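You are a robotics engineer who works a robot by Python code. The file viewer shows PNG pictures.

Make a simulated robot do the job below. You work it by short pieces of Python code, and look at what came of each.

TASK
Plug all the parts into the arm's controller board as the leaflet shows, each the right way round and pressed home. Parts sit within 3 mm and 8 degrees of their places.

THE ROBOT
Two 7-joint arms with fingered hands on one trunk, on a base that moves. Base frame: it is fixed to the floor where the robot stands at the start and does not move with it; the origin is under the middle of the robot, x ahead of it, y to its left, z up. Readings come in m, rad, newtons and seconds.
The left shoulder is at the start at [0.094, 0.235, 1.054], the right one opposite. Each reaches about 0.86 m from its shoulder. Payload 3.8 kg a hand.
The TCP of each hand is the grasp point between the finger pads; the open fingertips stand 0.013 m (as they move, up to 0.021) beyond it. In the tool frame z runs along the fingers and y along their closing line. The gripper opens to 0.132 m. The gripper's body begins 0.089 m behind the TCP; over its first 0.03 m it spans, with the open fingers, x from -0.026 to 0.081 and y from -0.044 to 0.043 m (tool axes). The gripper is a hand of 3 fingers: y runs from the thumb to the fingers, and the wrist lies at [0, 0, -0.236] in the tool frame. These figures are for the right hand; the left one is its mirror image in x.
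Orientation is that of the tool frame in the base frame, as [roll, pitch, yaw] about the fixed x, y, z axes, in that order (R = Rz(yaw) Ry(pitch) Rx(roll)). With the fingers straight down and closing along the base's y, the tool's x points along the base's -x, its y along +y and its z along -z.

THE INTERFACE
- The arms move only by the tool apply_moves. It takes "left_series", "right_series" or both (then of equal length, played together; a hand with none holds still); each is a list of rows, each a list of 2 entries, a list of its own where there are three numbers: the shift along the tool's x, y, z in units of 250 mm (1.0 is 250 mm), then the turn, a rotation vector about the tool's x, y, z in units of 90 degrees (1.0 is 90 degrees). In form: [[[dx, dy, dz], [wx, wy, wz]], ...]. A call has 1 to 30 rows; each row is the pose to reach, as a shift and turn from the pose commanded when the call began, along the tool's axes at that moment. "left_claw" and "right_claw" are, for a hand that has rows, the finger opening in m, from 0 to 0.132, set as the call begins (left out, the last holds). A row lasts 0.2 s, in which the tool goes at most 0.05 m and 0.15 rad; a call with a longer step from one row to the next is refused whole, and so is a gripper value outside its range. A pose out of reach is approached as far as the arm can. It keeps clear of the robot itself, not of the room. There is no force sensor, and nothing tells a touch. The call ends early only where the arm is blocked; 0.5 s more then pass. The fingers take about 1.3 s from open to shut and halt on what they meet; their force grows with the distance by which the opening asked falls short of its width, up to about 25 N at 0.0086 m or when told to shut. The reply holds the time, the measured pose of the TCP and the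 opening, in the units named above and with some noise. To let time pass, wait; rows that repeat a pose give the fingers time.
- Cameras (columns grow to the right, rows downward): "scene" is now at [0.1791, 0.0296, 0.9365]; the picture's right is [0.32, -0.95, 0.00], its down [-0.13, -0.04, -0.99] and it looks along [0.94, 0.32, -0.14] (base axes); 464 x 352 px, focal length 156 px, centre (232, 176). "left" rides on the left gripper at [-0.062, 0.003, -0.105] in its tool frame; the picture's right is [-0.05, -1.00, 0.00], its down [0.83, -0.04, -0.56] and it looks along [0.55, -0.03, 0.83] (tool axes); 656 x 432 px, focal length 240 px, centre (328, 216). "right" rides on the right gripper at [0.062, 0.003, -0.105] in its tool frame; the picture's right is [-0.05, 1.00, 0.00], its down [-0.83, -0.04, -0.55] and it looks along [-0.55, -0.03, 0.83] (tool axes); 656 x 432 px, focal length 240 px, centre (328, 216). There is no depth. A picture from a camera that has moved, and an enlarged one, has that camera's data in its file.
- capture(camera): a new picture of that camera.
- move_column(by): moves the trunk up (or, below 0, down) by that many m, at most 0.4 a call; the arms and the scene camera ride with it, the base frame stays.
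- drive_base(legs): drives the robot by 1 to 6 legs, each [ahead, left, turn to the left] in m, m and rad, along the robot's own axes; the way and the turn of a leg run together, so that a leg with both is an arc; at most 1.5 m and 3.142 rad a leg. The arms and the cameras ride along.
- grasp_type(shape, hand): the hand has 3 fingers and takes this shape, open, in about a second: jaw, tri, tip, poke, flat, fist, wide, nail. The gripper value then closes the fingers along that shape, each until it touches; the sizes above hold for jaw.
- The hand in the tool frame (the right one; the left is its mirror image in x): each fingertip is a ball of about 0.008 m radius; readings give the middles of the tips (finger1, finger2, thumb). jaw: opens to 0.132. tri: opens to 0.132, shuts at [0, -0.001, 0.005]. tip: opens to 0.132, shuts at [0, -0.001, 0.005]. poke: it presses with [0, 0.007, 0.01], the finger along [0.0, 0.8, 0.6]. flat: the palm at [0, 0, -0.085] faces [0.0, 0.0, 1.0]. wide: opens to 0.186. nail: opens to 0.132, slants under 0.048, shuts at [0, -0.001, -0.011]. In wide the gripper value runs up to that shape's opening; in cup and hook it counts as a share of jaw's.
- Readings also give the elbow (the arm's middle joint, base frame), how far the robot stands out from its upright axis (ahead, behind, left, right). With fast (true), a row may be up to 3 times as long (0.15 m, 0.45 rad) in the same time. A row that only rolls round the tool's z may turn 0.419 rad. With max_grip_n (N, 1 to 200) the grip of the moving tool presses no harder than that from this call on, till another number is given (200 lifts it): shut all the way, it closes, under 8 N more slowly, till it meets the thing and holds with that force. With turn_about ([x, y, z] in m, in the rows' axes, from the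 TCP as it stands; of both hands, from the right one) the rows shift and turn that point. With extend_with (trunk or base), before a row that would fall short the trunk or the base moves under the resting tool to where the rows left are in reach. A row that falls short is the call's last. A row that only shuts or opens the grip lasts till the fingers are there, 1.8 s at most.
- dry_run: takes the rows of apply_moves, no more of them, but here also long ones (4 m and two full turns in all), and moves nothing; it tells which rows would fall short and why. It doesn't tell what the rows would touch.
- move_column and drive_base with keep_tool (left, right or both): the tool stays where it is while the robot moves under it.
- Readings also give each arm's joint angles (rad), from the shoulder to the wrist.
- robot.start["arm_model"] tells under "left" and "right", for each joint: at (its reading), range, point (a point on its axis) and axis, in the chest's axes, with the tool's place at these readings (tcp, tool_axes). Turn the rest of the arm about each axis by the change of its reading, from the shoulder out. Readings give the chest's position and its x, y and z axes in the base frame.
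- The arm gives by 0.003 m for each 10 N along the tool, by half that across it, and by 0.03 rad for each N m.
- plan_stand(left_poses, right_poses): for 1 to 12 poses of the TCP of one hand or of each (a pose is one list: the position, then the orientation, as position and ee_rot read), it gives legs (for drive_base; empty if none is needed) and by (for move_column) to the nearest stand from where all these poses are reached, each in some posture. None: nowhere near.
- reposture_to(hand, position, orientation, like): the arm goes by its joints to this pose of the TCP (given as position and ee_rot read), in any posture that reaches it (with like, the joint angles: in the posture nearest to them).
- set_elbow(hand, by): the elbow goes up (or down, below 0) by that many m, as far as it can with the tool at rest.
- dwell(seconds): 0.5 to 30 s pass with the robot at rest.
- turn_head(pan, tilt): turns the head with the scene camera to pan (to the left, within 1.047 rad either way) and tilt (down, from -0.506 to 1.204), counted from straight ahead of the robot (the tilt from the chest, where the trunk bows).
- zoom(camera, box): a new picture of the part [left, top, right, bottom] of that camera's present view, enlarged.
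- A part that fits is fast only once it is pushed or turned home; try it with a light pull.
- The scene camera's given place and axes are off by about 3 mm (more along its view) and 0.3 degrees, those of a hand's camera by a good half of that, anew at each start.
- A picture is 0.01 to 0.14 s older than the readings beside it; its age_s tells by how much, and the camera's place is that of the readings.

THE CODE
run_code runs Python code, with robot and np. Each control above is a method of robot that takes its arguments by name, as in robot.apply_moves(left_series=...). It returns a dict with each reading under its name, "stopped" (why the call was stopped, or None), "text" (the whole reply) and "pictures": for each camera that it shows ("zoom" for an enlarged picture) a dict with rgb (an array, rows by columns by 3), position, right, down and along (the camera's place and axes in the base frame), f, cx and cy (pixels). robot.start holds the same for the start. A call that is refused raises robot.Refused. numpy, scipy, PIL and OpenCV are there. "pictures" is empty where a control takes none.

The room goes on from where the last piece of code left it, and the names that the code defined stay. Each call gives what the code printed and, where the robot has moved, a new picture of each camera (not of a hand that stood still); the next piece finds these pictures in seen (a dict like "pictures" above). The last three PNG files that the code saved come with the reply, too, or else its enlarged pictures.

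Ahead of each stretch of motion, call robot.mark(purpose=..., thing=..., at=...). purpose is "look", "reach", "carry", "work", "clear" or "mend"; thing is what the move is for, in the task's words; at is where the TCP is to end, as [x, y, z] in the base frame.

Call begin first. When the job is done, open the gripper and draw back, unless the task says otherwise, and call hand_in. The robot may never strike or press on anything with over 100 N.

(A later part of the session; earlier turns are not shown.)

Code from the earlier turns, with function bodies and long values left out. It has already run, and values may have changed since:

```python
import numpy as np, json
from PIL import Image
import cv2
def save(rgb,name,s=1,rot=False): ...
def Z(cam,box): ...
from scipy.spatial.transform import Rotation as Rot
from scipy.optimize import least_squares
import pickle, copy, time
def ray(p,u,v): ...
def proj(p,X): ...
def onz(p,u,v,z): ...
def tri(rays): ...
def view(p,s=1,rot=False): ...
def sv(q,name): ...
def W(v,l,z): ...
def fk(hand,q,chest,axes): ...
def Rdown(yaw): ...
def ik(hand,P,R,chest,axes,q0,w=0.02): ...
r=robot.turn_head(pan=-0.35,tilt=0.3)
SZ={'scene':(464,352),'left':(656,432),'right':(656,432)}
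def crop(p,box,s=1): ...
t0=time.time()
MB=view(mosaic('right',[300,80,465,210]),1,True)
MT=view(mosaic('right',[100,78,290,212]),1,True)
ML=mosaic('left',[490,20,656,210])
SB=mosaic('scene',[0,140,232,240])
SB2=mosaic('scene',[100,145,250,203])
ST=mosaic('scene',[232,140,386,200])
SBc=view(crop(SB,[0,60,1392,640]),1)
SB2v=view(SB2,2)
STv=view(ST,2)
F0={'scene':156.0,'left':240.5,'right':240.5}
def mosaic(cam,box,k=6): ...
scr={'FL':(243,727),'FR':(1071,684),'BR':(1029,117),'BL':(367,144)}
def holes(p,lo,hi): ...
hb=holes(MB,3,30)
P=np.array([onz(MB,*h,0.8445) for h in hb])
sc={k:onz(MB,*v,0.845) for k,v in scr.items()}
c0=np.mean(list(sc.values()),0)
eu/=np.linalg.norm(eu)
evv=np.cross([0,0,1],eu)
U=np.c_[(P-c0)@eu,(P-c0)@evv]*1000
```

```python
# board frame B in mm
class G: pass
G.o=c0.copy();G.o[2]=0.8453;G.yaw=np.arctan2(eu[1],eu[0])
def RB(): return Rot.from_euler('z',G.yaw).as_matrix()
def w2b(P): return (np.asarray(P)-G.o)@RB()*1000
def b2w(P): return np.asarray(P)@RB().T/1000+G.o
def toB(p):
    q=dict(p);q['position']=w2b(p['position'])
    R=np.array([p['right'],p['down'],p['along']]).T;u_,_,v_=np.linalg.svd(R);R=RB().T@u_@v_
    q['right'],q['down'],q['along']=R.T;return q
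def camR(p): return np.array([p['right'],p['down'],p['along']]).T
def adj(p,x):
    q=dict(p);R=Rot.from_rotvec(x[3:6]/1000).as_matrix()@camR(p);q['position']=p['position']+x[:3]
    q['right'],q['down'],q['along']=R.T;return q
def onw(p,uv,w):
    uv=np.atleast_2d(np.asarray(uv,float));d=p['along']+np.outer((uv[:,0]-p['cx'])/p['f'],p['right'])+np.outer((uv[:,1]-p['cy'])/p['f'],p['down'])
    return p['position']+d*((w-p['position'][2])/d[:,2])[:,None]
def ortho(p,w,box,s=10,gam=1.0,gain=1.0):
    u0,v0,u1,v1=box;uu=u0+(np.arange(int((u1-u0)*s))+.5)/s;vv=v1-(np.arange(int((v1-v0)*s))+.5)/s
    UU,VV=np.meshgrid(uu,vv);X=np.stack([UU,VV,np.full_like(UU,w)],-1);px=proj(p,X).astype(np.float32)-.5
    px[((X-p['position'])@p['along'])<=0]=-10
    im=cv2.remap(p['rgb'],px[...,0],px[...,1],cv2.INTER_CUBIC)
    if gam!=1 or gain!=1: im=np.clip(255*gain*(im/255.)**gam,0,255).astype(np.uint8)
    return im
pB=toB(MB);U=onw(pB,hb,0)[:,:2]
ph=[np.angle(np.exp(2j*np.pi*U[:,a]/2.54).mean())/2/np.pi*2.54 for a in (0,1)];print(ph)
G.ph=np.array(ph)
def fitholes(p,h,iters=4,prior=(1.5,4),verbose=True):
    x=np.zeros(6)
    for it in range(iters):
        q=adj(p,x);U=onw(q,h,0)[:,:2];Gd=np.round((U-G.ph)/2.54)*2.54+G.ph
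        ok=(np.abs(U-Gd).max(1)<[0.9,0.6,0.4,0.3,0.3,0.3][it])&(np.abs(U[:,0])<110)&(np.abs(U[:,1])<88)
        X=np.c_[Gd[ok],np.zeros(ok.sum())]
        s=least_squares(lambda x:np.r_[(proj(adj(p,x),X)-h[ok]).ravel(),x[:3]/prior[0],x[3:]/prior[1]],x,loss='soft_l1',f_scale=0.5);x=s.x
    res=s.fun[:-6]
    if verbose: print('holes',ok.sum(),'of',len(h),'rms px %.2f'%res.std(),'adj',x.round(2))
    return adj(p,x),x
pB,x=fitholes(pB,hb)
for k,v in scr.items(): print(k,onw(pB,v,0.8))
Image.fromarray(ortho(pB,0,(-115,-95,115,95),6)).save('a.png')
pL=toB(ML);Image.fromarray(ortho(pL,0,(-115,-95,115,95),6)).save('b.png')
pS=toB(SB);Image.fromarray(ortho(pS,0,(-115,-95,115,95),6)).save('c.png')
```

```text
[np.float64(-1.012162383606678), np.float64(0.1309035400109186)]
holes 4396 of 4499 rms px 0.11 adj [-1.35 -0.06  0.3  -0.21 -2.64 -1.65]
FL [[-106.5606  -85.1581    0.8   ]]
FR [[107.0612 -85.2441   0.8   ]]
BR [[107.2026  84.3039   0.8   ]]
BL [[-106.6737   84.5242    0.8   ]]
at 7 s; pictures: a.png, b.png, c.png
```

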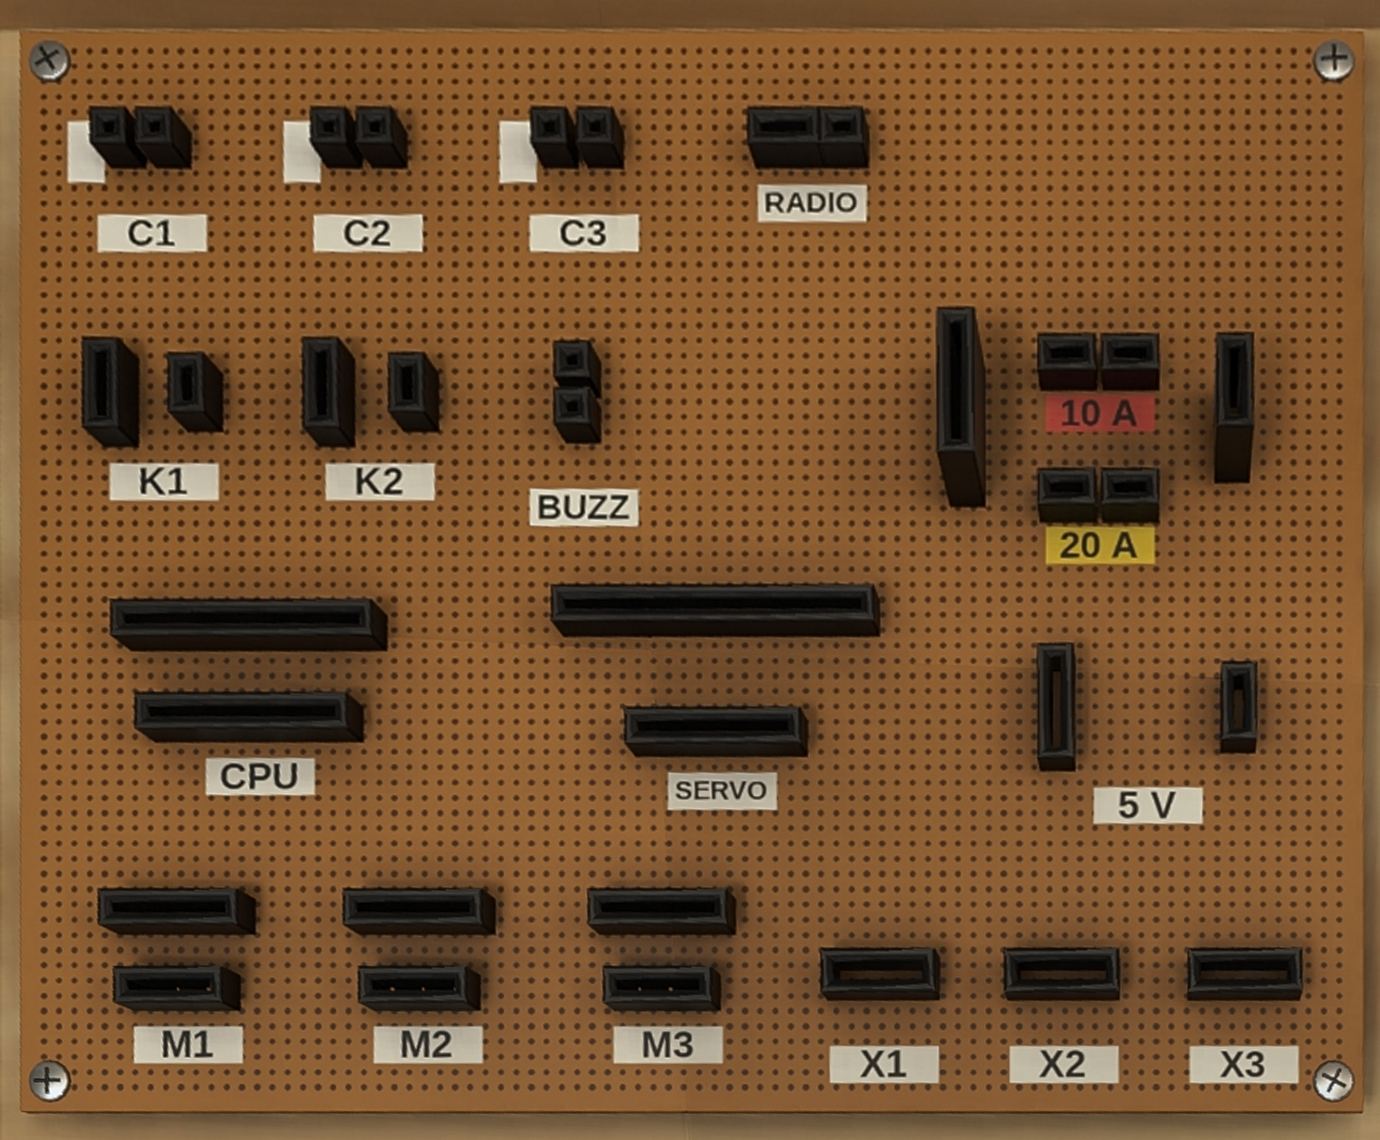

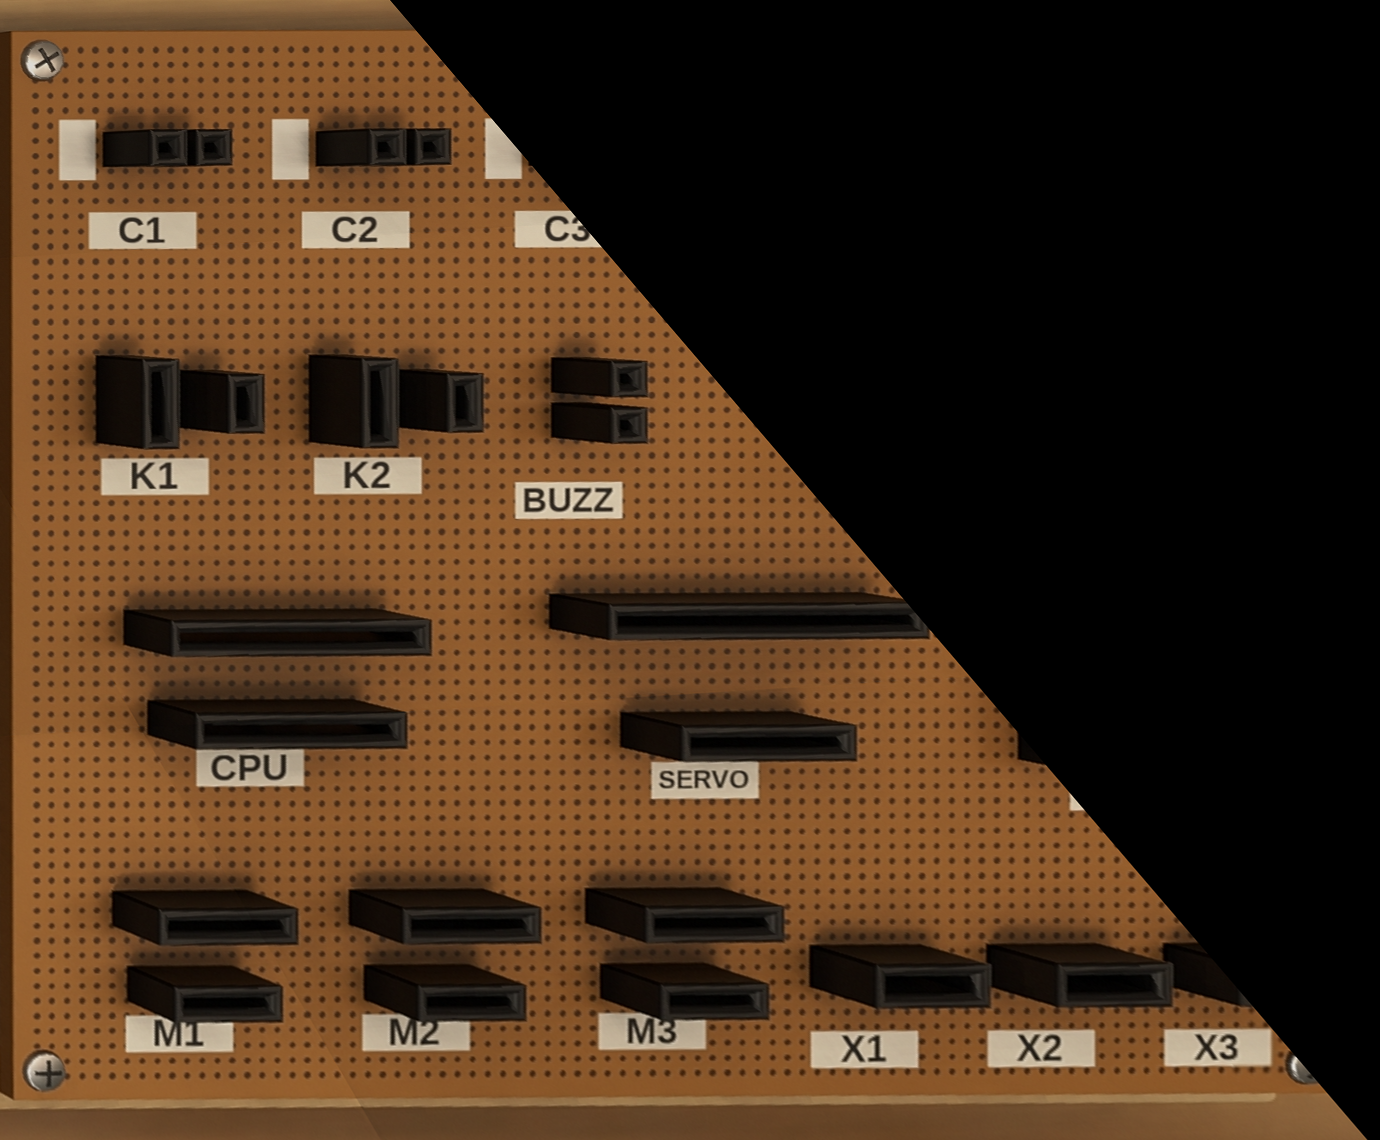

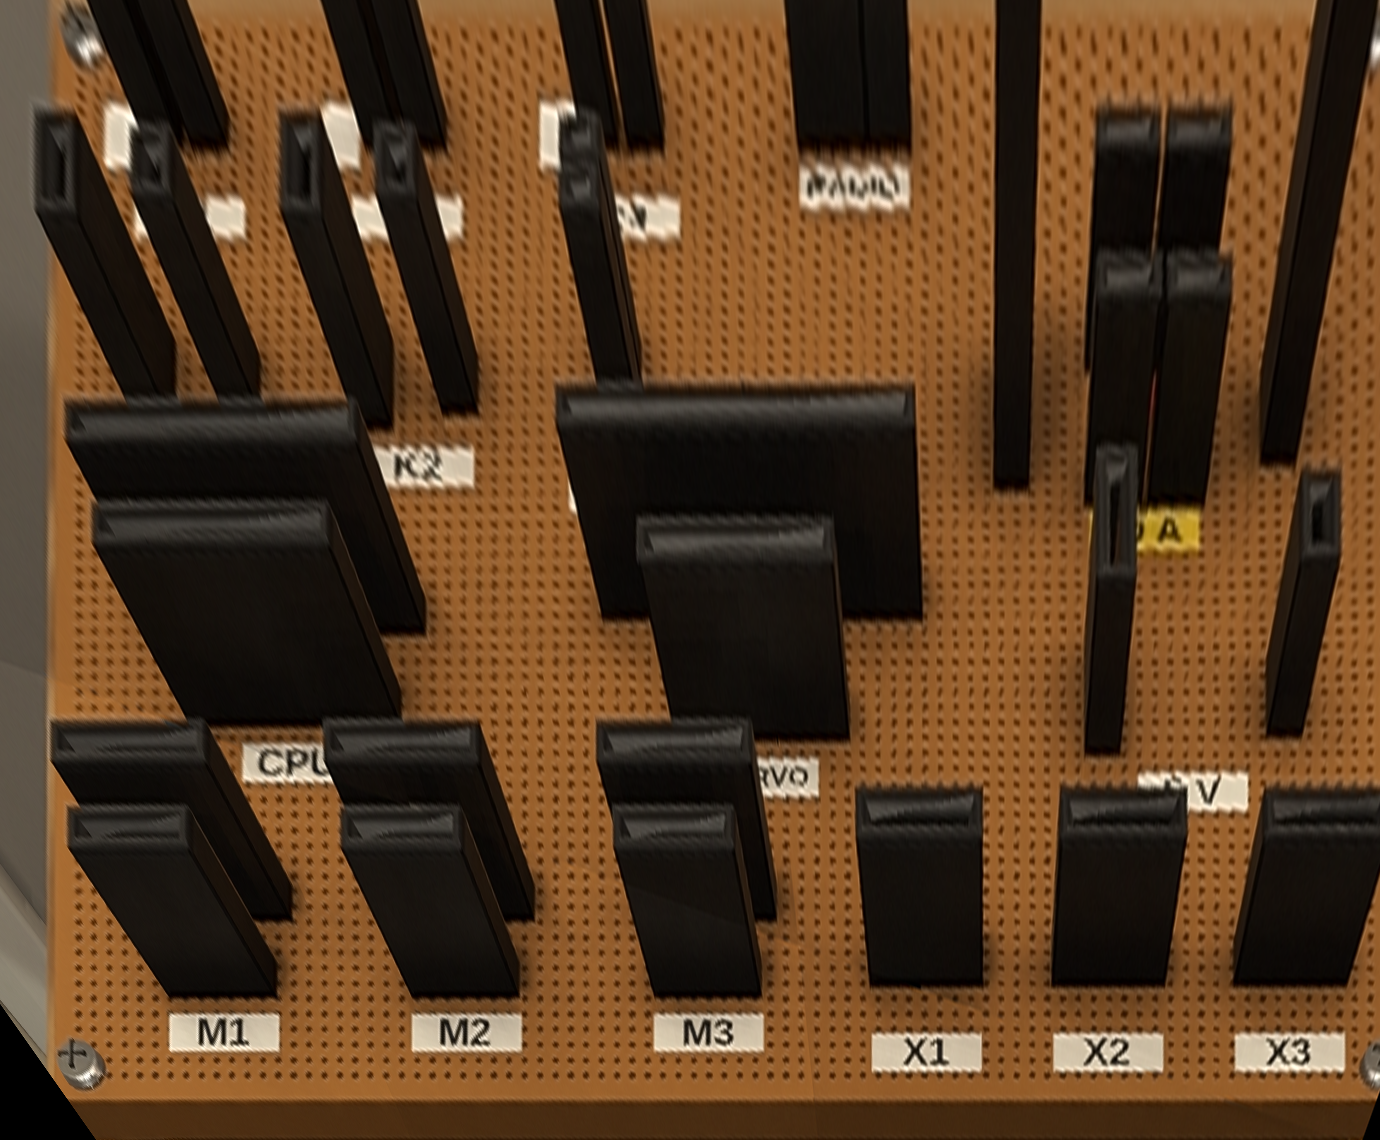

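```python
sh=np.array([0.257,-0.39,0]);G.o=b2w(sh);G.ph=G.ph-sh[:2];pB=adj(pB,np.r_[-sh,0,0,0]);print(G.ph,G.o)
REFBOX=(-115,-95,115,95);RS=6
REF=ortho(pB,0,REFBOX,RS)
LAB={'C1':(-90,56.5),'C2':(-54,56.5),'C3':(-18,56.5),'RADIO':(20,61.5),'K1':(-88,15),'K2':(-52,15),'BUZZ':(-18,11),'CPU':(-72,-34),'SERVO':(5,-36.5),'5V':(76,-39),'M1':(-84,-78.7),'M2':(-44,-78.7),'M3':(-4,-78.7),'X1':(32,-82),'X2':(62,-82),'X3':(92,-82),'10A':(68,26.4),'20A':(68,4.5)}
def coarse(p,rng=9,verbose=True):
    O=ortho(p,0,(-130,-110,130,110),RS);Xs=[];hs=[]
    g1=cv2.GaussianBlur(O[...,1:].astype(np.float32).mean(2),(0,0),1.5);g0=cv2.GaussianBlur(REF[...,1:].astype(np.float32).mean(2),(0,0),1.5)
    for k,(u,v) in LAB.items():
        x=int((u-11+115)*RS);y=int((95-v-4)*RS);T=g0[y:y+8*RS,x:x+22*RS]
        x1=x+(15-rng)*RS;y1=y+(15-rng)*RS;Sr=g1[y1:y1+(8+2*rng)*RS,x1:x1+(22+2*rng)*RS]
        m=cv2.matchTemplate(Sr,T,cv2.TM_CCOEFF_NORMED);_,mx,_,loc=cv2.minMaxLoc(m)
        if mx>0.8:
            du=loc[0]/RS-rng;dv=-(loc[1]/RS-rng);Xs.append([u,v,0]);hs.append(proj(p,np.array([u+du,v+dv,0])))
    if len(Xs)==0:
        if verbose: print('no labels')
        return p
    Xs=np.array(Xs,float);hs=np.array(hs)
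    s=least_squares(lambda x:np.r_[(onw(adj(p,x),hs,0)-Xs)[:,:2].ravel()/0.2,x[:3]/2,x[3:]/4],np.zeros(6),loss='soft_l1')
    if verbose: print('labels',len(Xs),'res mm %.2f'%(s.fun[:-6].std()*0.2),s.x.round(2))
    return adj(p,s.x)
def holes2(p):
    s=8;box=(-111,-89,111,89);O=ortho(p,0,box,s)
    bg=cv2.medianBlur(O,21).astype(np.float32);g=cv2.GaussianBlur(O[...,0].astype(np.float32),(0,0),1.2)
    d=(bg[...,0]-g)/np.maximum(bg[...,0],1)
    orange=(bg[...,0]>50)&(bg[...,0]>1.25*bg[...,1])&(bg[...,1]>1.35*bg[...,2])&(bg[...,0]<2.1*bg[...,1])
    m=((d>0.17)&orange).astype(np.uint8);n,lab,stt,cen=cv2.connectedComponentsWithStats(m);out=[]
    for i in range(1,n):
        x,y,w,h,a=stt[i]
        if 25<=a<=120 and max(w,h)<=15 and min(w,h)>=5 and x>3 and y>3 and orange[y-3:y+h+3,x-3:x+w+3].all():
            ww=np.clip(d[y-1:y+h+1,x-1:x+w+1]-0.08,0,None);yy,xx=np.mgrid[y-1:y-1+ww.shape[0],x-1:x-1+ww.shape[1]]
            out.append([box[0]+((ww*xx).sum()/ww.sum()+.5)/s,box[3]-((ww*yy).sum()/ww.sum()+.5)/s,0])
    return proj(p,np.array(out)) if out else np.zeros((0,2))
def locate(pw,start=None,docoarse=True,verbose=True):
    p=toB(pw) if start is None else start
    q=coarse(p,verbose=verbose) if docoarse else p
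    h=holes2(q)
    if len(h)<30:
        print('few holes',len(h));return q
    q,x=fitholes(q,h,verbose=verbose)
    q['nh']=len(h)
    return q
pB=locate(MB);pL=locate(ML)
SB=mosaic('scene',[0,140,250,240]);pS=locate(SB)
for n,p,pw in(('R',pB,MB),('L',pL,ML),('S',pS,SB)): print(n,p['position'],p['position']-toB(pw)['position'],Rot.from_matrix(camR(p)@camR(toB(pw)).T).as_rotvec())
Image.fromarray(ortho(pS,0,REFBOX,RS)//2+REF//2).save('c.png')
Image.fromarray(np.vstack([ortho(pB,8.5,(-105,-30,10,80),10,0.6)[:,:,:]])).save('a.png')
Image.fromarray(np.vstack([ortho(pL,8.5,(-105,-30,10,80),10,0.6)[:,:,:]])).save('b.png')
```

```text
[-1.2692  0.5209] [0.6768 0.4285 0.8453]
labels 18 res mm 0.04 [-0.93  0.2   0.21 -0.7  -1.68 -1.22]
holes 4344 of 4344 rms px 0.10 adj [-0.42 -0.28  0.09  0.54 -0.97 -0.43]
labels 14 res mm 1.17 [-1.9   1.56  1.12 -2.75 -4.32 -4.23]
holes 2507 of 2507 rms px 0.15 adj [-0.44 -0.48  0.51  0.95  0.15  0.78]
labels 6 res mm 0.04 [-6.89 -0.1  -0.66 -0.43  0.53  1.13]
holes 1846 of 2009 rms px 0.23 adj [-0.24 -0.34 -0.16  1.21 -0.35 -1.13]
R [  80.6487 -145.4965  412.6957] [-1.3503 -0.0826  0.2957] [-0.0002 -0.0026 -0.0017]
L [-377.0677   58.6287  301.1359] [-2.337   1.0795  1.6359] [-0.0018 -0.0042 -0.0035]
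S [  41.5928 -271.3493   75.2823] [-7.1225 -0.4422 -0.8177] [0.0008 0.0002 0.    ]
at 7 s; pictures: c.png, a.png, b.png
```

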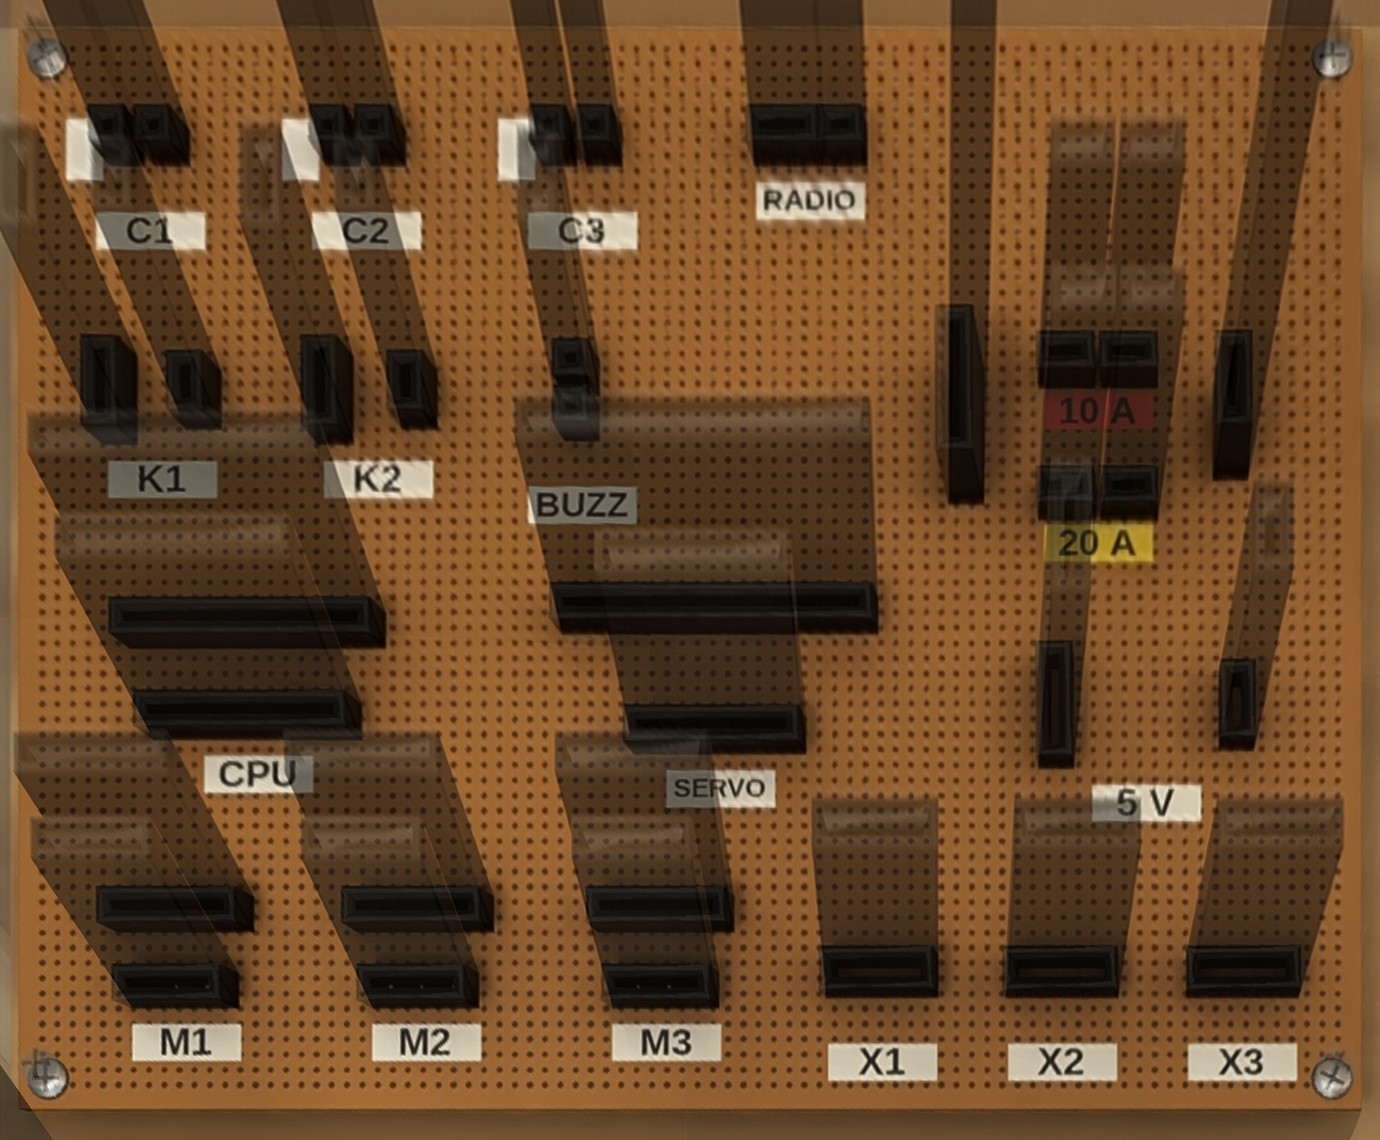

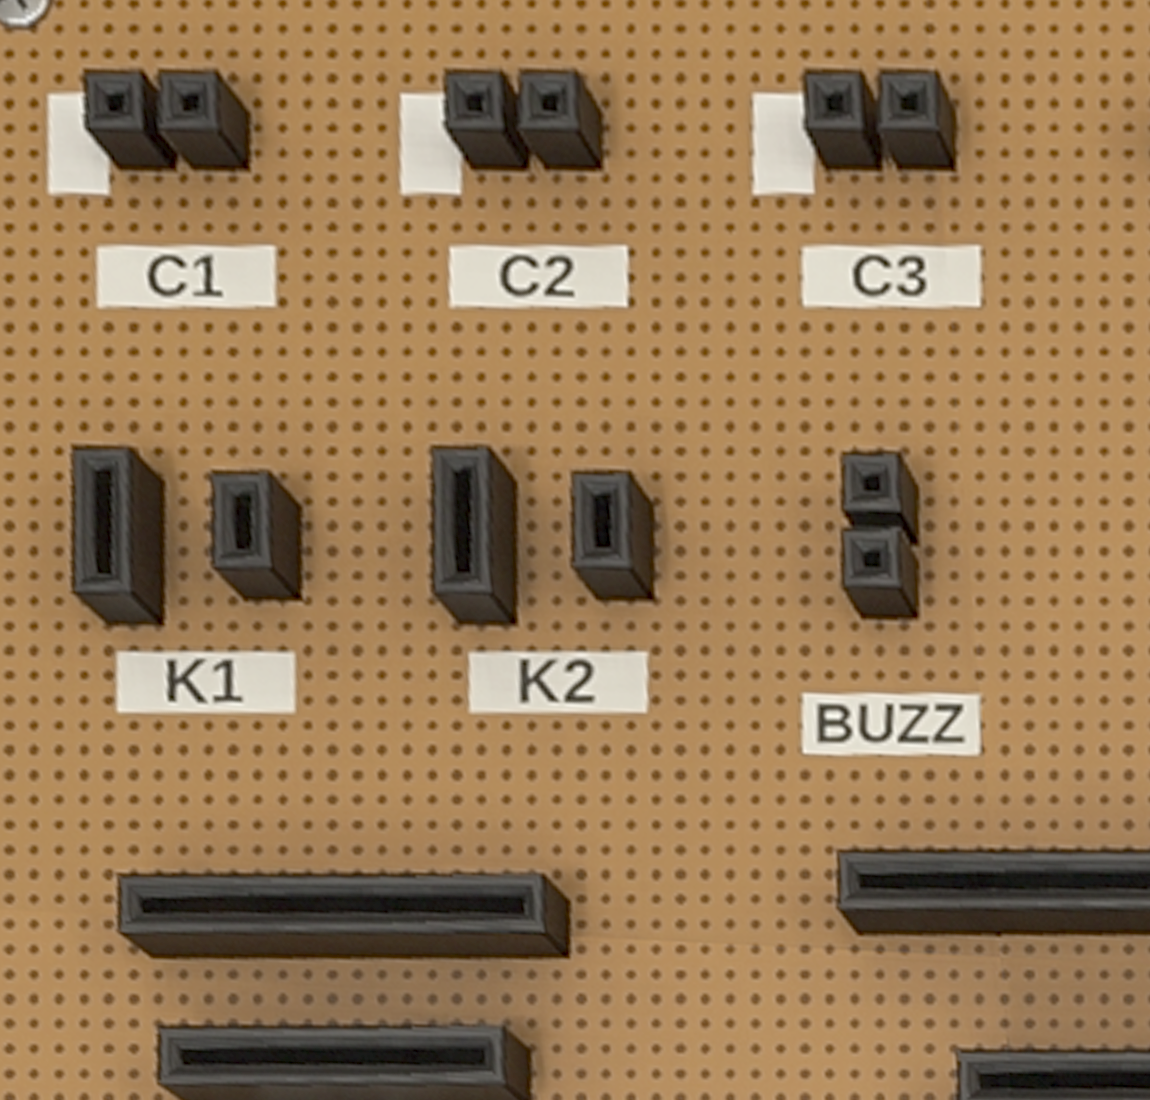

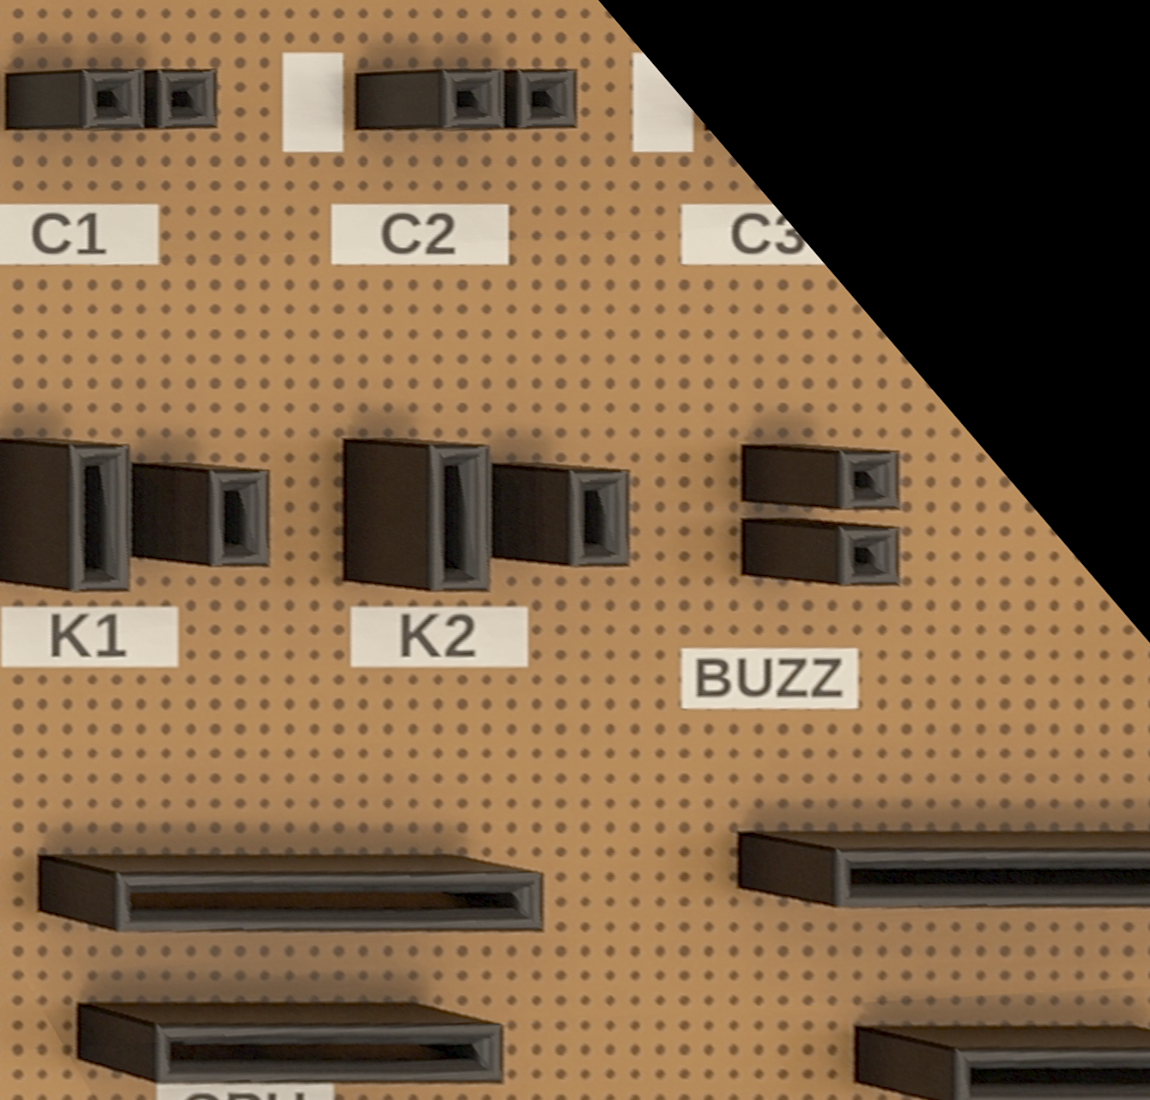

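```python
from PIL import ImageDraw
def og(p,w,box,s=10,gam=0.7,step=10,lines=False):
    im=Image.fromarray(ortho(p,w,box,s,gam));d=ImageDraw.Draw(im,'RGBA');u0,v0,u1,v1=box
    for u in np.arange(np.ceil(u0/step)*step,u1,step):
        d.line([((u-u0)*s,0),((u-u0)*s,im.size[1] if lines else 10)],fill=(0,255,255,110));d.text(((u-u0)*s+2,10),'%g'%u,fill=(0,255,255))
    for v in np.arange(np.ceil(v0/step)*step,v1,step):
        d.line([(0,(v1-v)*s),(im.size[0] if lines else 10,(v1-v)*s)],fill=(0,255,255,110));d.text((12,(v1-v)*s-5),'%g'%v,fill=(0,255,255))
    return im
og(pB,8.5,(-20,-40,110,80),10,0.6).save('a.png')
og(pB,8.5,(-100,-85,110,-50),8,0.6).save('b.png')
og(pB,23,(35,0,105,50),16,0.6).save('c.png')
print(tri([ray(pS,*proj(pS,np.array([0,0,0]))),ray(pB,*proj(pB,np.array([0,0,0])))]))
def like(pw,ref_w,ref_b):
    q=dict(pw);
    # same camera pose as ref_b, allowing for the 180 deg flip
    s=np.sign(pw['right']@ref_w['right']);q['position']=ref_b['position'];q['right']=ref_b['right']*s;q['down']=ref_b['down']*s;q['along']=ref_b['along'];return q
pS2=like(SB2v,SB,pS);pST=like(STv,SB,pS);pT=like(MT,MB,pB)
print('tall',tri([ray(pS2,967,179),ray(pB,825,312)]),tri([ray(pS2,1262,153),ray(pB,978,294)]))
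```

```text
(array([-0.,  0., -0.]), [8.439097257607176e-14, 1.5888218580782548e-13])
tall (array([43.5132, 11.7436, 23.0559]), [0.08416017309361357, 0.08416017309362536]) (array([86.9373, 14.8949, 23.6378]), [0.1879585132110522, 0.1879585132110273])
at 7 s; pictures: a.png, b.png, c.png
```

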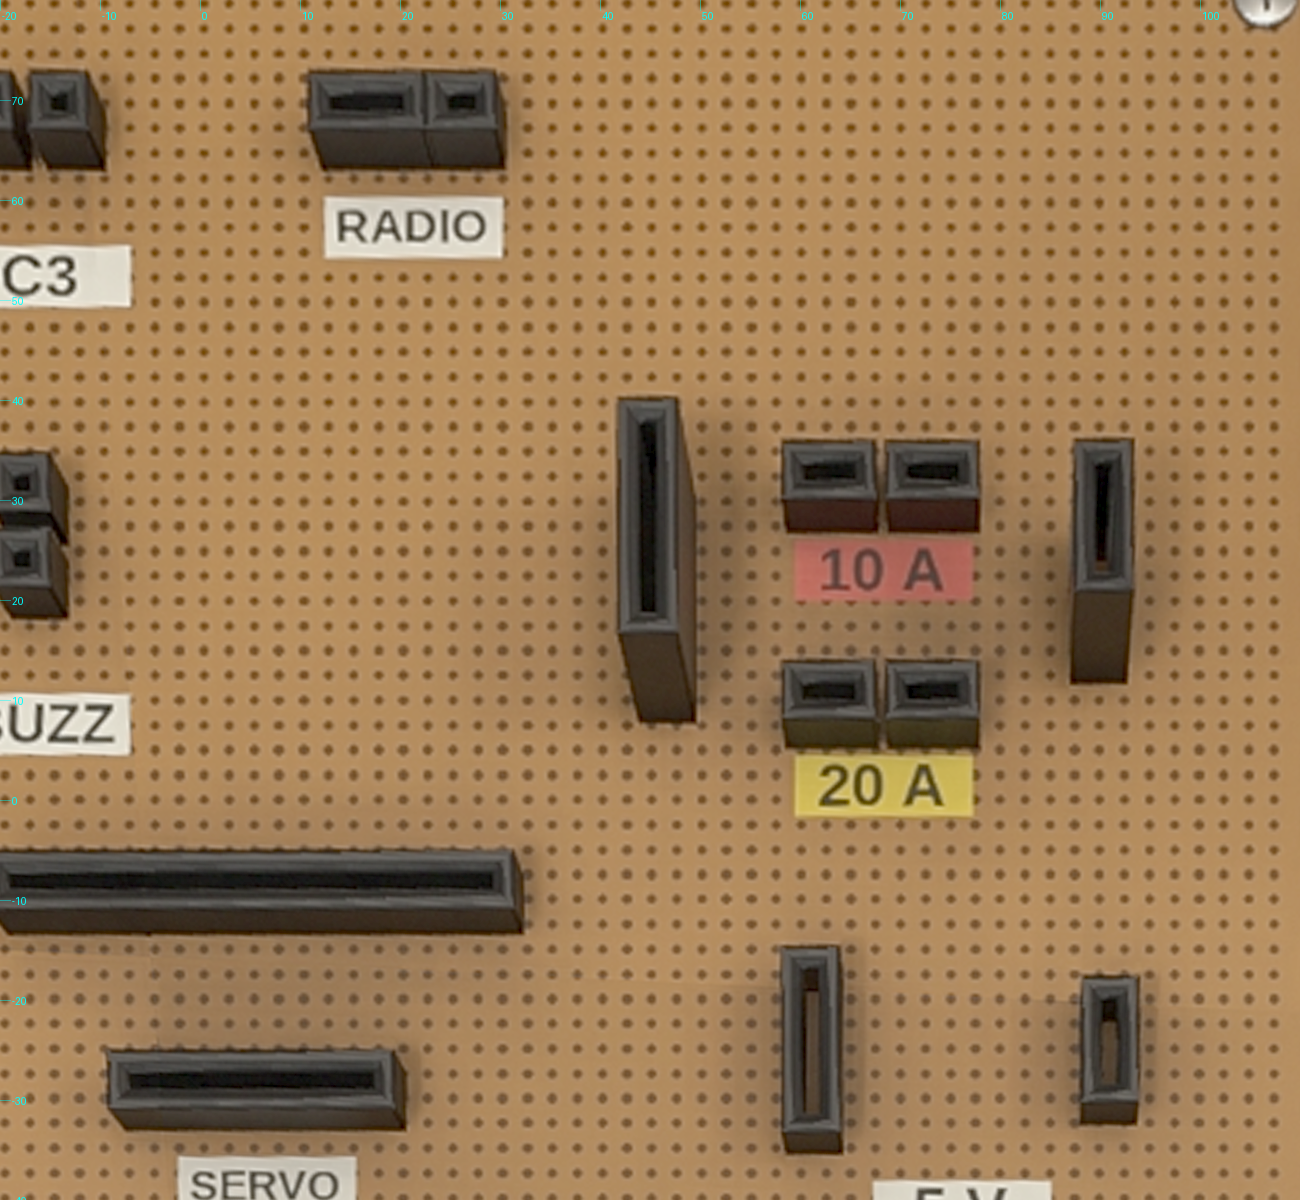

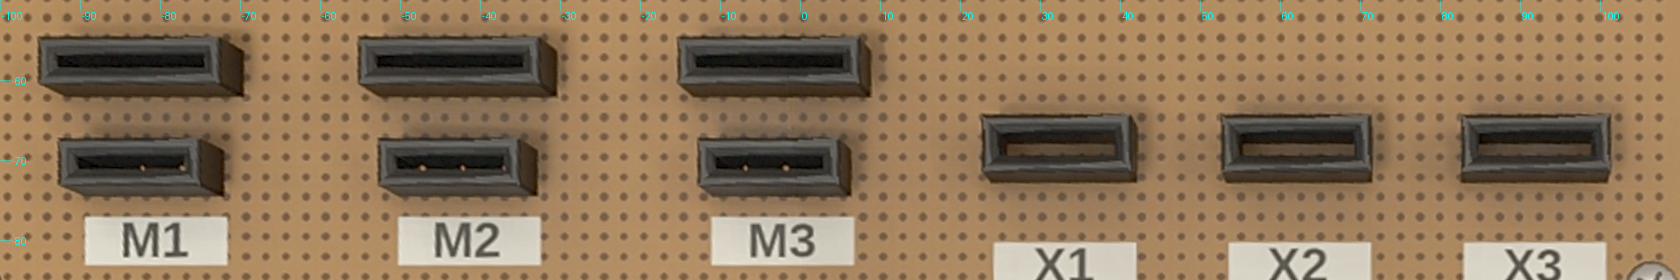

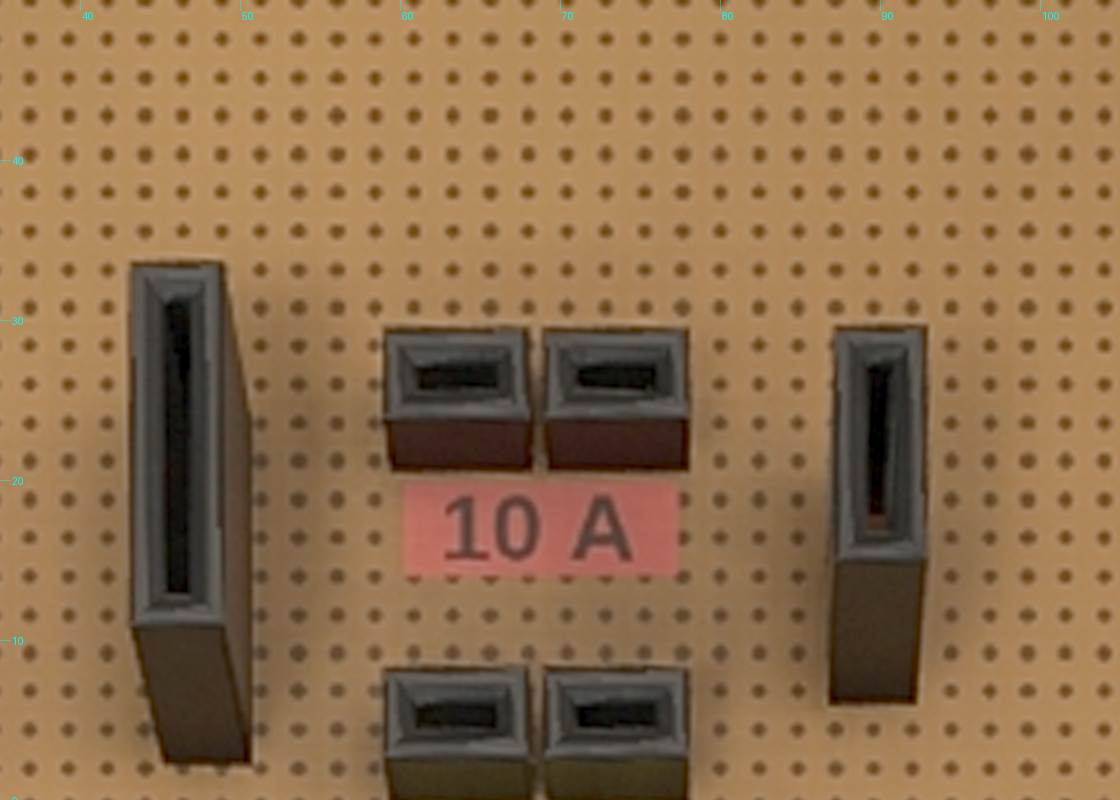

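```python
def T2(a,b,pa=None,pb=None):
    X,e=tri([ray(pa or pT,*a),ray(pb or pST,*b)]);return X.round(2),round(e[0],2)
print('screw FL',T2((270,772),(731,1014)),'BL',T2((145,88),(76,642)))
print('tray corner FL top',T2((249,801),(720,1057)))
print('red top FL',T2((346,708),(795,808)),'FR',T2((421,705),(921,796)),'BL',T2((343,684),(772,797)))
print('yel top FL',T2((500,702),(1043,773)),'FR',T2((575,698),(1154,764)),'BL',T2((496,676),(1014,764)))
print('buzz top',T2((687,678),(1299,737)))
print('term1 FL',T2((819,706),(1495,722)),'FR',T2((881,696),(1578,707)),'BL',T2((805,641),(1412,694)))
print('cap1 top',T2((246,101),(226,503)),T2((377,95),(403,493)),T2((507,90),(569,484)))
print('relay1 FL',T2((762,292),(1025,561)),'FR',T2((826,290),(1098,554)),'BL',T2((747,246),(970,549)))
print('buck FL',T2((507,328),(738,650)),'FR',T2((630,322),(886,636)),'BL',T2((488,264),(658,632)))
print('disp FL',T2((419,519),(749,753)),'FR',T2((602,517),(1023,731)),'BL',T2((394,402),(620,702)))
print('purple BL',T2((849,459),(1283,673)))
print('driver1 ',T2((335,636),(703,829)),T2((302,584),(612,809)))
print('holder top',T2((219,274),(279,679)),T2((392,283),(539,667)))
```

```text
screw FL (array([ 191.9 , -107.58,  -17.32]), 0.07) BL (array([191.89, 102.41, -17.47]), 0.1)
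tray corner FL top (array([ 185.39, -113.84,  -19.06]), 0.02)
red top FL (array([209.09, -95.67,   2.96]), 0.12) FR (array([228.85, -95.9 ,   2.47]), 0.02) BL (array([209.99, -90.18,   2.64]), 0.19)
yel top FL (array([248.9 , -96.23,   3.58]), 0.14) FR (array([268.88, -96.1 ,   2.75]), 0.18) BL (array([250.12, -90.21,   2.97]), 0.13)
buzz top (array([299.78, -93.  ,   2.72]), 0.07)
term1 FL (array([ 329.86, -100.57,    4.16]), 0.87) FR (array([347.16, -99.73,   4.53]), 0.03) BL (array([333.05, -85.74,   4.32]), 0.15)
cap1 top (array([214.62,  77.02,  15.67]), 0.0) (array([256.68,  77.26,  15.58]), 0.0) (array([298.62,  77.15,  15.46]), 0.05)
relay1 FL (array([359.17,   9.63,   6.23]), 0.12) FR (array([378.27,   9.28,   6.54]), 0.03) BL (array([360.55,  24.6 ,   6.06]), 0.05)
buck FL (array([286.03,   5.93,  -5.49]), 0.95) FR (array([323.33,   6.69,  -5.76]), 0.0) BL (array([286.18,  27.73,  -6.6 ]), 0.14)
disp FL (array([244.23, -47.63,  -6.67]), 0.03) FR (array([296.94, -49.69,  -7.61]), 0.55) BL (array([245.81, -13.97,  -7.  ]), 0.01)
purple BL (array([373.28, -36.85,  -7.23]), 0.15)
driver1  (array([212.71, -76.59,  -6.28]), 0.68) (array([207.38, -63.16,  -6.98]), 0.12)
holder top (array([202.78,  29.55,  -9.58]), 0.39) (array([256.35,  24.45, -10.54]), 0.22)
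at 7 s; pictures: none, as the robot has not moved
```

```python
G.r=r
def Rpsi(psi):
    a=np.radians(psi);y=np.array([np.cos(a),np.sin(a),0]);z=np.array([0,0,-1.]);return np.c_[np.cross(y,z),y,z]
def tool(r=None,hand='right'):
    r=r or G.r
    return w2b(r[hand+'_position']),RB().T@Rot.from_euler('xyz',r[hand+'_ee_rot']).as_matrix()
def psi_of(R): return np.degrees(np.arctan2(R[1,1],R[0,1]))%360
def tilt_of(R): return np.degrees(np.array([R[0,2],R[1,2]]))
def status(r=None):
    r=r or G.r;P,R=tool(r)
    print('t %.1f P %s psi %.2f tilt %s open %.1f stopped %s q %s'%(r['time_s'],P.round(2),psi_of(R),tilt_of(R).round(2),r['right_opening']*1000,r['stopped'],np.round(r['right_joint angles'],2)))
def rows_from(Ps,Rs,P0,R0):
    return [[[float(x) for x in R0.T@(P-P0)/250],[float(x) for x in Rot.from_matrix(R0.T@R).as_rotvec()/(np.pi/2)]] for P,R in zip(Ps,Rs)]
def smooth_path(pts,rad=25):
    pts=[np.array(p,float) for p in pts];out=[pts[0]]
    for i in range(1,len(pts)-1):
        a,b,c=pts[i-1],pts[i],pts[i+1];la=np.linalg.norm(b-a);lc=np.linalg.norm(c-b)
        if la<1e-6 or lc<1e-6: continue
        ra=min(rad,la*0.5);rc=min(rad,lc*0.5);p0=b+(a-b)/la*ra;p1=b+(c-b)/lc*rc
        for t in np.linspace(0,1,12): out.append((1-t)**2*p0+2*t*(1-t)*b+t*t*p1)
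    out.append(pts[-1]);out=np.array(out);s=np.r_[0,np.cumsum(np.linalg.norm(np.diff(out,axis=0),axis=1))]
    return out,s
def plan(via,R1=None,vmax=42,wmax=0.14,rad=25,turn=(0,1),dpsi=None,P0=None,R0=None,nmin=2):
    if P0 is None: P0,R0=tool()
    if R1 is None: R1=R0
    out,s=smooth_path([P0]+list(via),rad);L=s[-1]
    if dpsi is None: dpsi=(psi_of(R1)-psi_of(R0)+180)%360-180
    Rz=lambda a:Rot.from_euler('z',np.radians(a)).as_matrix()
    rest=Rot.from_matrix((Rz(dpsi)@R0).T@R1).as_rotvec()
    for n in range(nmin,91):
        t=np.arange(1,n+1)/n;a=min(0.5,2.0/n)
        e=np.where(t<a,t*t/(2*a),np.where(t>1-a,1-a-(1-t)**2/(2*a),t-a/2))/(1-a)
        Ps=np.array([np.interp(e*L,s,out[:,k]) for k in range(3)]).T
        g=np.clip((e-turn[0])/(turn[1]-turn[0]),0,1)
        Rs=[Rz(dpsi*x)@R0@Rot.from_rotvec(rest*x).as_matrix() for x in g]
        dp=np.linalg.norm(np.diff(np.vstack([P0,Ps]),axis=0),axis=1).max()
        dr=max(np.linalg.norm(Rot.from_matrix(A.T@B_).as_rotvec()) for A,B_ in zip([R0]+Rs[:-1],Rs))
        if dp<=vmax and dr<=wmax: break
    return Ps,Rs,P0,R0
LOG=[]
def play(pl,claw=None,grip=None,dry=False,quiet=False):
    Ps,Rs,P0,R0=pl
    if dry:
        k=int(np.ceil(len(Ps)/30));idx=list(range(len(Ps)-1,-1,-k))[::-1]
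        print(len(Ps),'rows:',robot.dry_run(right_series=rows_from(Ps[idx],[Rs[i] for i in idx],P0,R0))['text']);return
    for i in range(0,len(Ps),30):
        kw={}
        if claw is not None and i==0: kw['right_claw']=claw/1000
        if grip is not None and i==0: kw['max_grip_n']=grip
        r=robot.apply_moves(right_series=rows_from(Ps[i:i+30],Rs[i:i+30],P0,R0),**kw);G.r=r;LOG.append({k:v for k,v in r.items() if k!='pictures'})
        if r['stopped']: print('STOPPED',r['stopped']);break
        j=min(i+29,len(Ps)-1);P0,R0=Ps[j],Rs[j]
    if not quiet: status()
    return r
def mark(purpose,thing,P): robot.mark(purpose=purpose,thing=thing,at=[round(float(x),4) for x in b2w(P)])
status()
pl=plan([(259,-93,130),(259,-93,55)],Rpsi(270),rad=70);print(pl[0]);play(pl,dry=True)
```

```text
t 6.8 P [ 86.78 -85.65 307.  ] psi 180.34 tilt [-0.15 -0.  ] open 131.8 stopped None q [ 2.57  0.96 -1.03  1.71  2.26 -2.01  0.  ]
[[ 91.3861 -85.8428 302.2657]
 [105.2054 -86.4329 288.0628]
 [123.6312 -87.2197 269.1256]
 [142.057  -88.0065 250.1885]
 [160.4828 -88.7933 231.2513]
 [178.9086 -89.5801 212.3141]
 [197.3345 -90.3669 193.3769]
 [215.6597 -91.1494 174.3435]
 [232.7897 -91.8808 154.2393]
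 [247.2693 -92.4991 132.1668]
 [257.0694 -92.9176 107.7109]
 [259.     -93.      81.4338]
 [259.     -93.      61.6085]
 [259.     -93.      55.    ]]
14 rows: every row is in reach
right fingertips at the last pose, as now bent (base frame): [[0.465, 0.191, 0.895], [0.47, 0.214, 0.895], [0.614, 0.176, 0.896]]
at 7 s; pictures: scene
```

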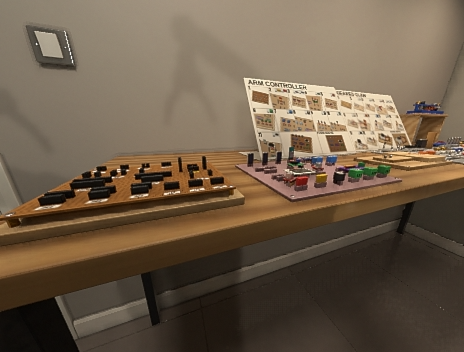

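```python
CAL=[dict(pw={k:v for k,v in MB.items() if k!='rgb'},pb={k:v for k,v in pB.items() if k!='rgb'},r={k:v for k,v in G.r.items() if k!='pictures'})]
mark('reach','yellow fuse',(259,-93,55))
r=play(pl,claw=22);print(r['text'])
```

```text
t 10.0 P [259.72 -92.79  53.7 ] psi 270.19 tilt [0.29 0.09] open 23.1 stopped None q [ 1.87  1.64 -1.04  2.42  1.89 -1.58 -1.88]
time_s: 10.0
left_position: [0.7374, 0.7939, 1.041]
left_ee_rot: [-3.141, 0.0, 2.974]
left_opening: 0.132
left_shape: jaw
left_fingertips: [[-0.0121, 0.0744, 0.0046], [0.0122, 0.074, 0.0055], [0.0, -0.0748, 0.004]]
left_joint angles: [1.953, 1.695, -0.878, 1.74, -1.225, 2.009, -0.934]
left_elbow: [0.5311, 0.9672, 1.144]
right_position: [0.5398, 0.1891, 0.899]
right_ee_rot: [-3.14, -0.005, -1.744]
right_opening: 0.0231
right_shape: jaw
right_fingertips: [[0.0114, 0.0191, 0.004], [-0.0118, 0.0189, 0.0057], [0.0004, -0.0205, 0.0037]]
right_joint angles: [1.873, 1.642, -1.045, 2.419, 1.887, -1.581, -1.885]
right_elbow: [0.3729, -0.0623, 1.127]
right joints allow a turn about the tool's z of: [4.887, -1.047]
trunk travel left (down, up): [-0.35, 0.132]
robot x, y, heading: [0.2306, 0.4905, -0.166]
stands out: [0.535, 0.28, 0.587, 0.582]
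chest position: [0.2767, 0.4826, 1.0487]
chest axes: [[0.8616, -0.1475, -0.4856], [0.1688, 0.9857, 0.0], [0.4787, -0.0819, 0.8742]]
head pan, tilt: [-0.351, 0.298]
at 10 s; pictures: scene, right
```

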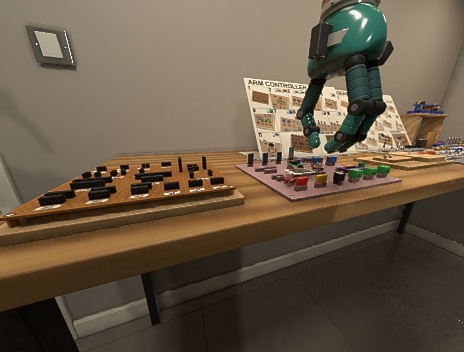

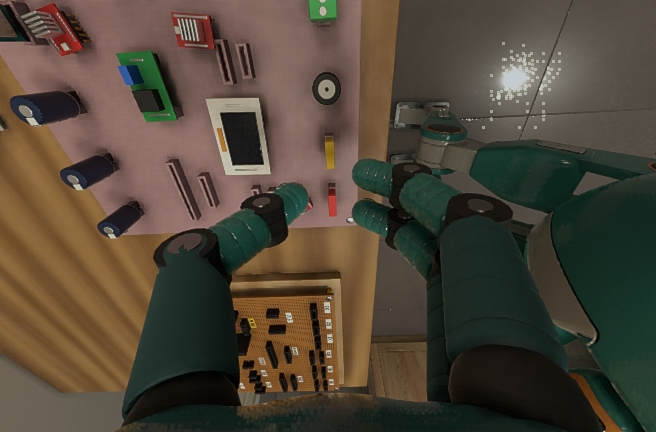

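```python
H1=mosaic('right',[0,0,656,432]);print(H1['rgb'].shape)
Sx=mosaic('scene',[285,60,400,200])
def sub(p,box,s=1,rot=False):
    "box in the camera's native pixels"
    k=p['f']/F0[p['cam']];Wd,H=SZ[p['cam']];sg=1
    b=[(box[0]-Wd/2)*k+p['cx'],(box[1]-H/2)*k+p['cy'],(box[2]-Wd/2)*k+p['cx'],(box[3]-H/2)*k+p['cy']]
    return view(crop(p,b),s,rot)
Fv=sub(H1,[150,110,520,300],0.75);sv(Fv,'a.png');Sv=view(Sx,1.5);sv(Sv,'b.png')
pH1=locate(H1)
print(pH1['position']-toB(H1)['position'],Rot.from_matrix(camR(pH1)@camR(toB(H1)).T).as_rotvec())
print(Sx['position'],SB['position'],Sx['along'],SB['along'])
```

```text
(2592, 3936, 3)
labels 13 res mm 0.04 [-4.17  2.16  1.21  0.12 -0.44 -1.94]
holes 2454 of 2454 rms px 0.12 adj [-0.03  0.02  0.11 -0.31 -0.28 -0.07]
[-4.2066  2.1786  1.3237] [-0.0002 -0.0007 -0.002 ]
[0.4015 0.4281 0.9216] [0.4015 0.4281 0.9214] [ 0.8295 -0.4747 -0.2942] [ 0.8296 -0.4745 -0.2942]
at 10 s; pictures: a.png, b.png
```

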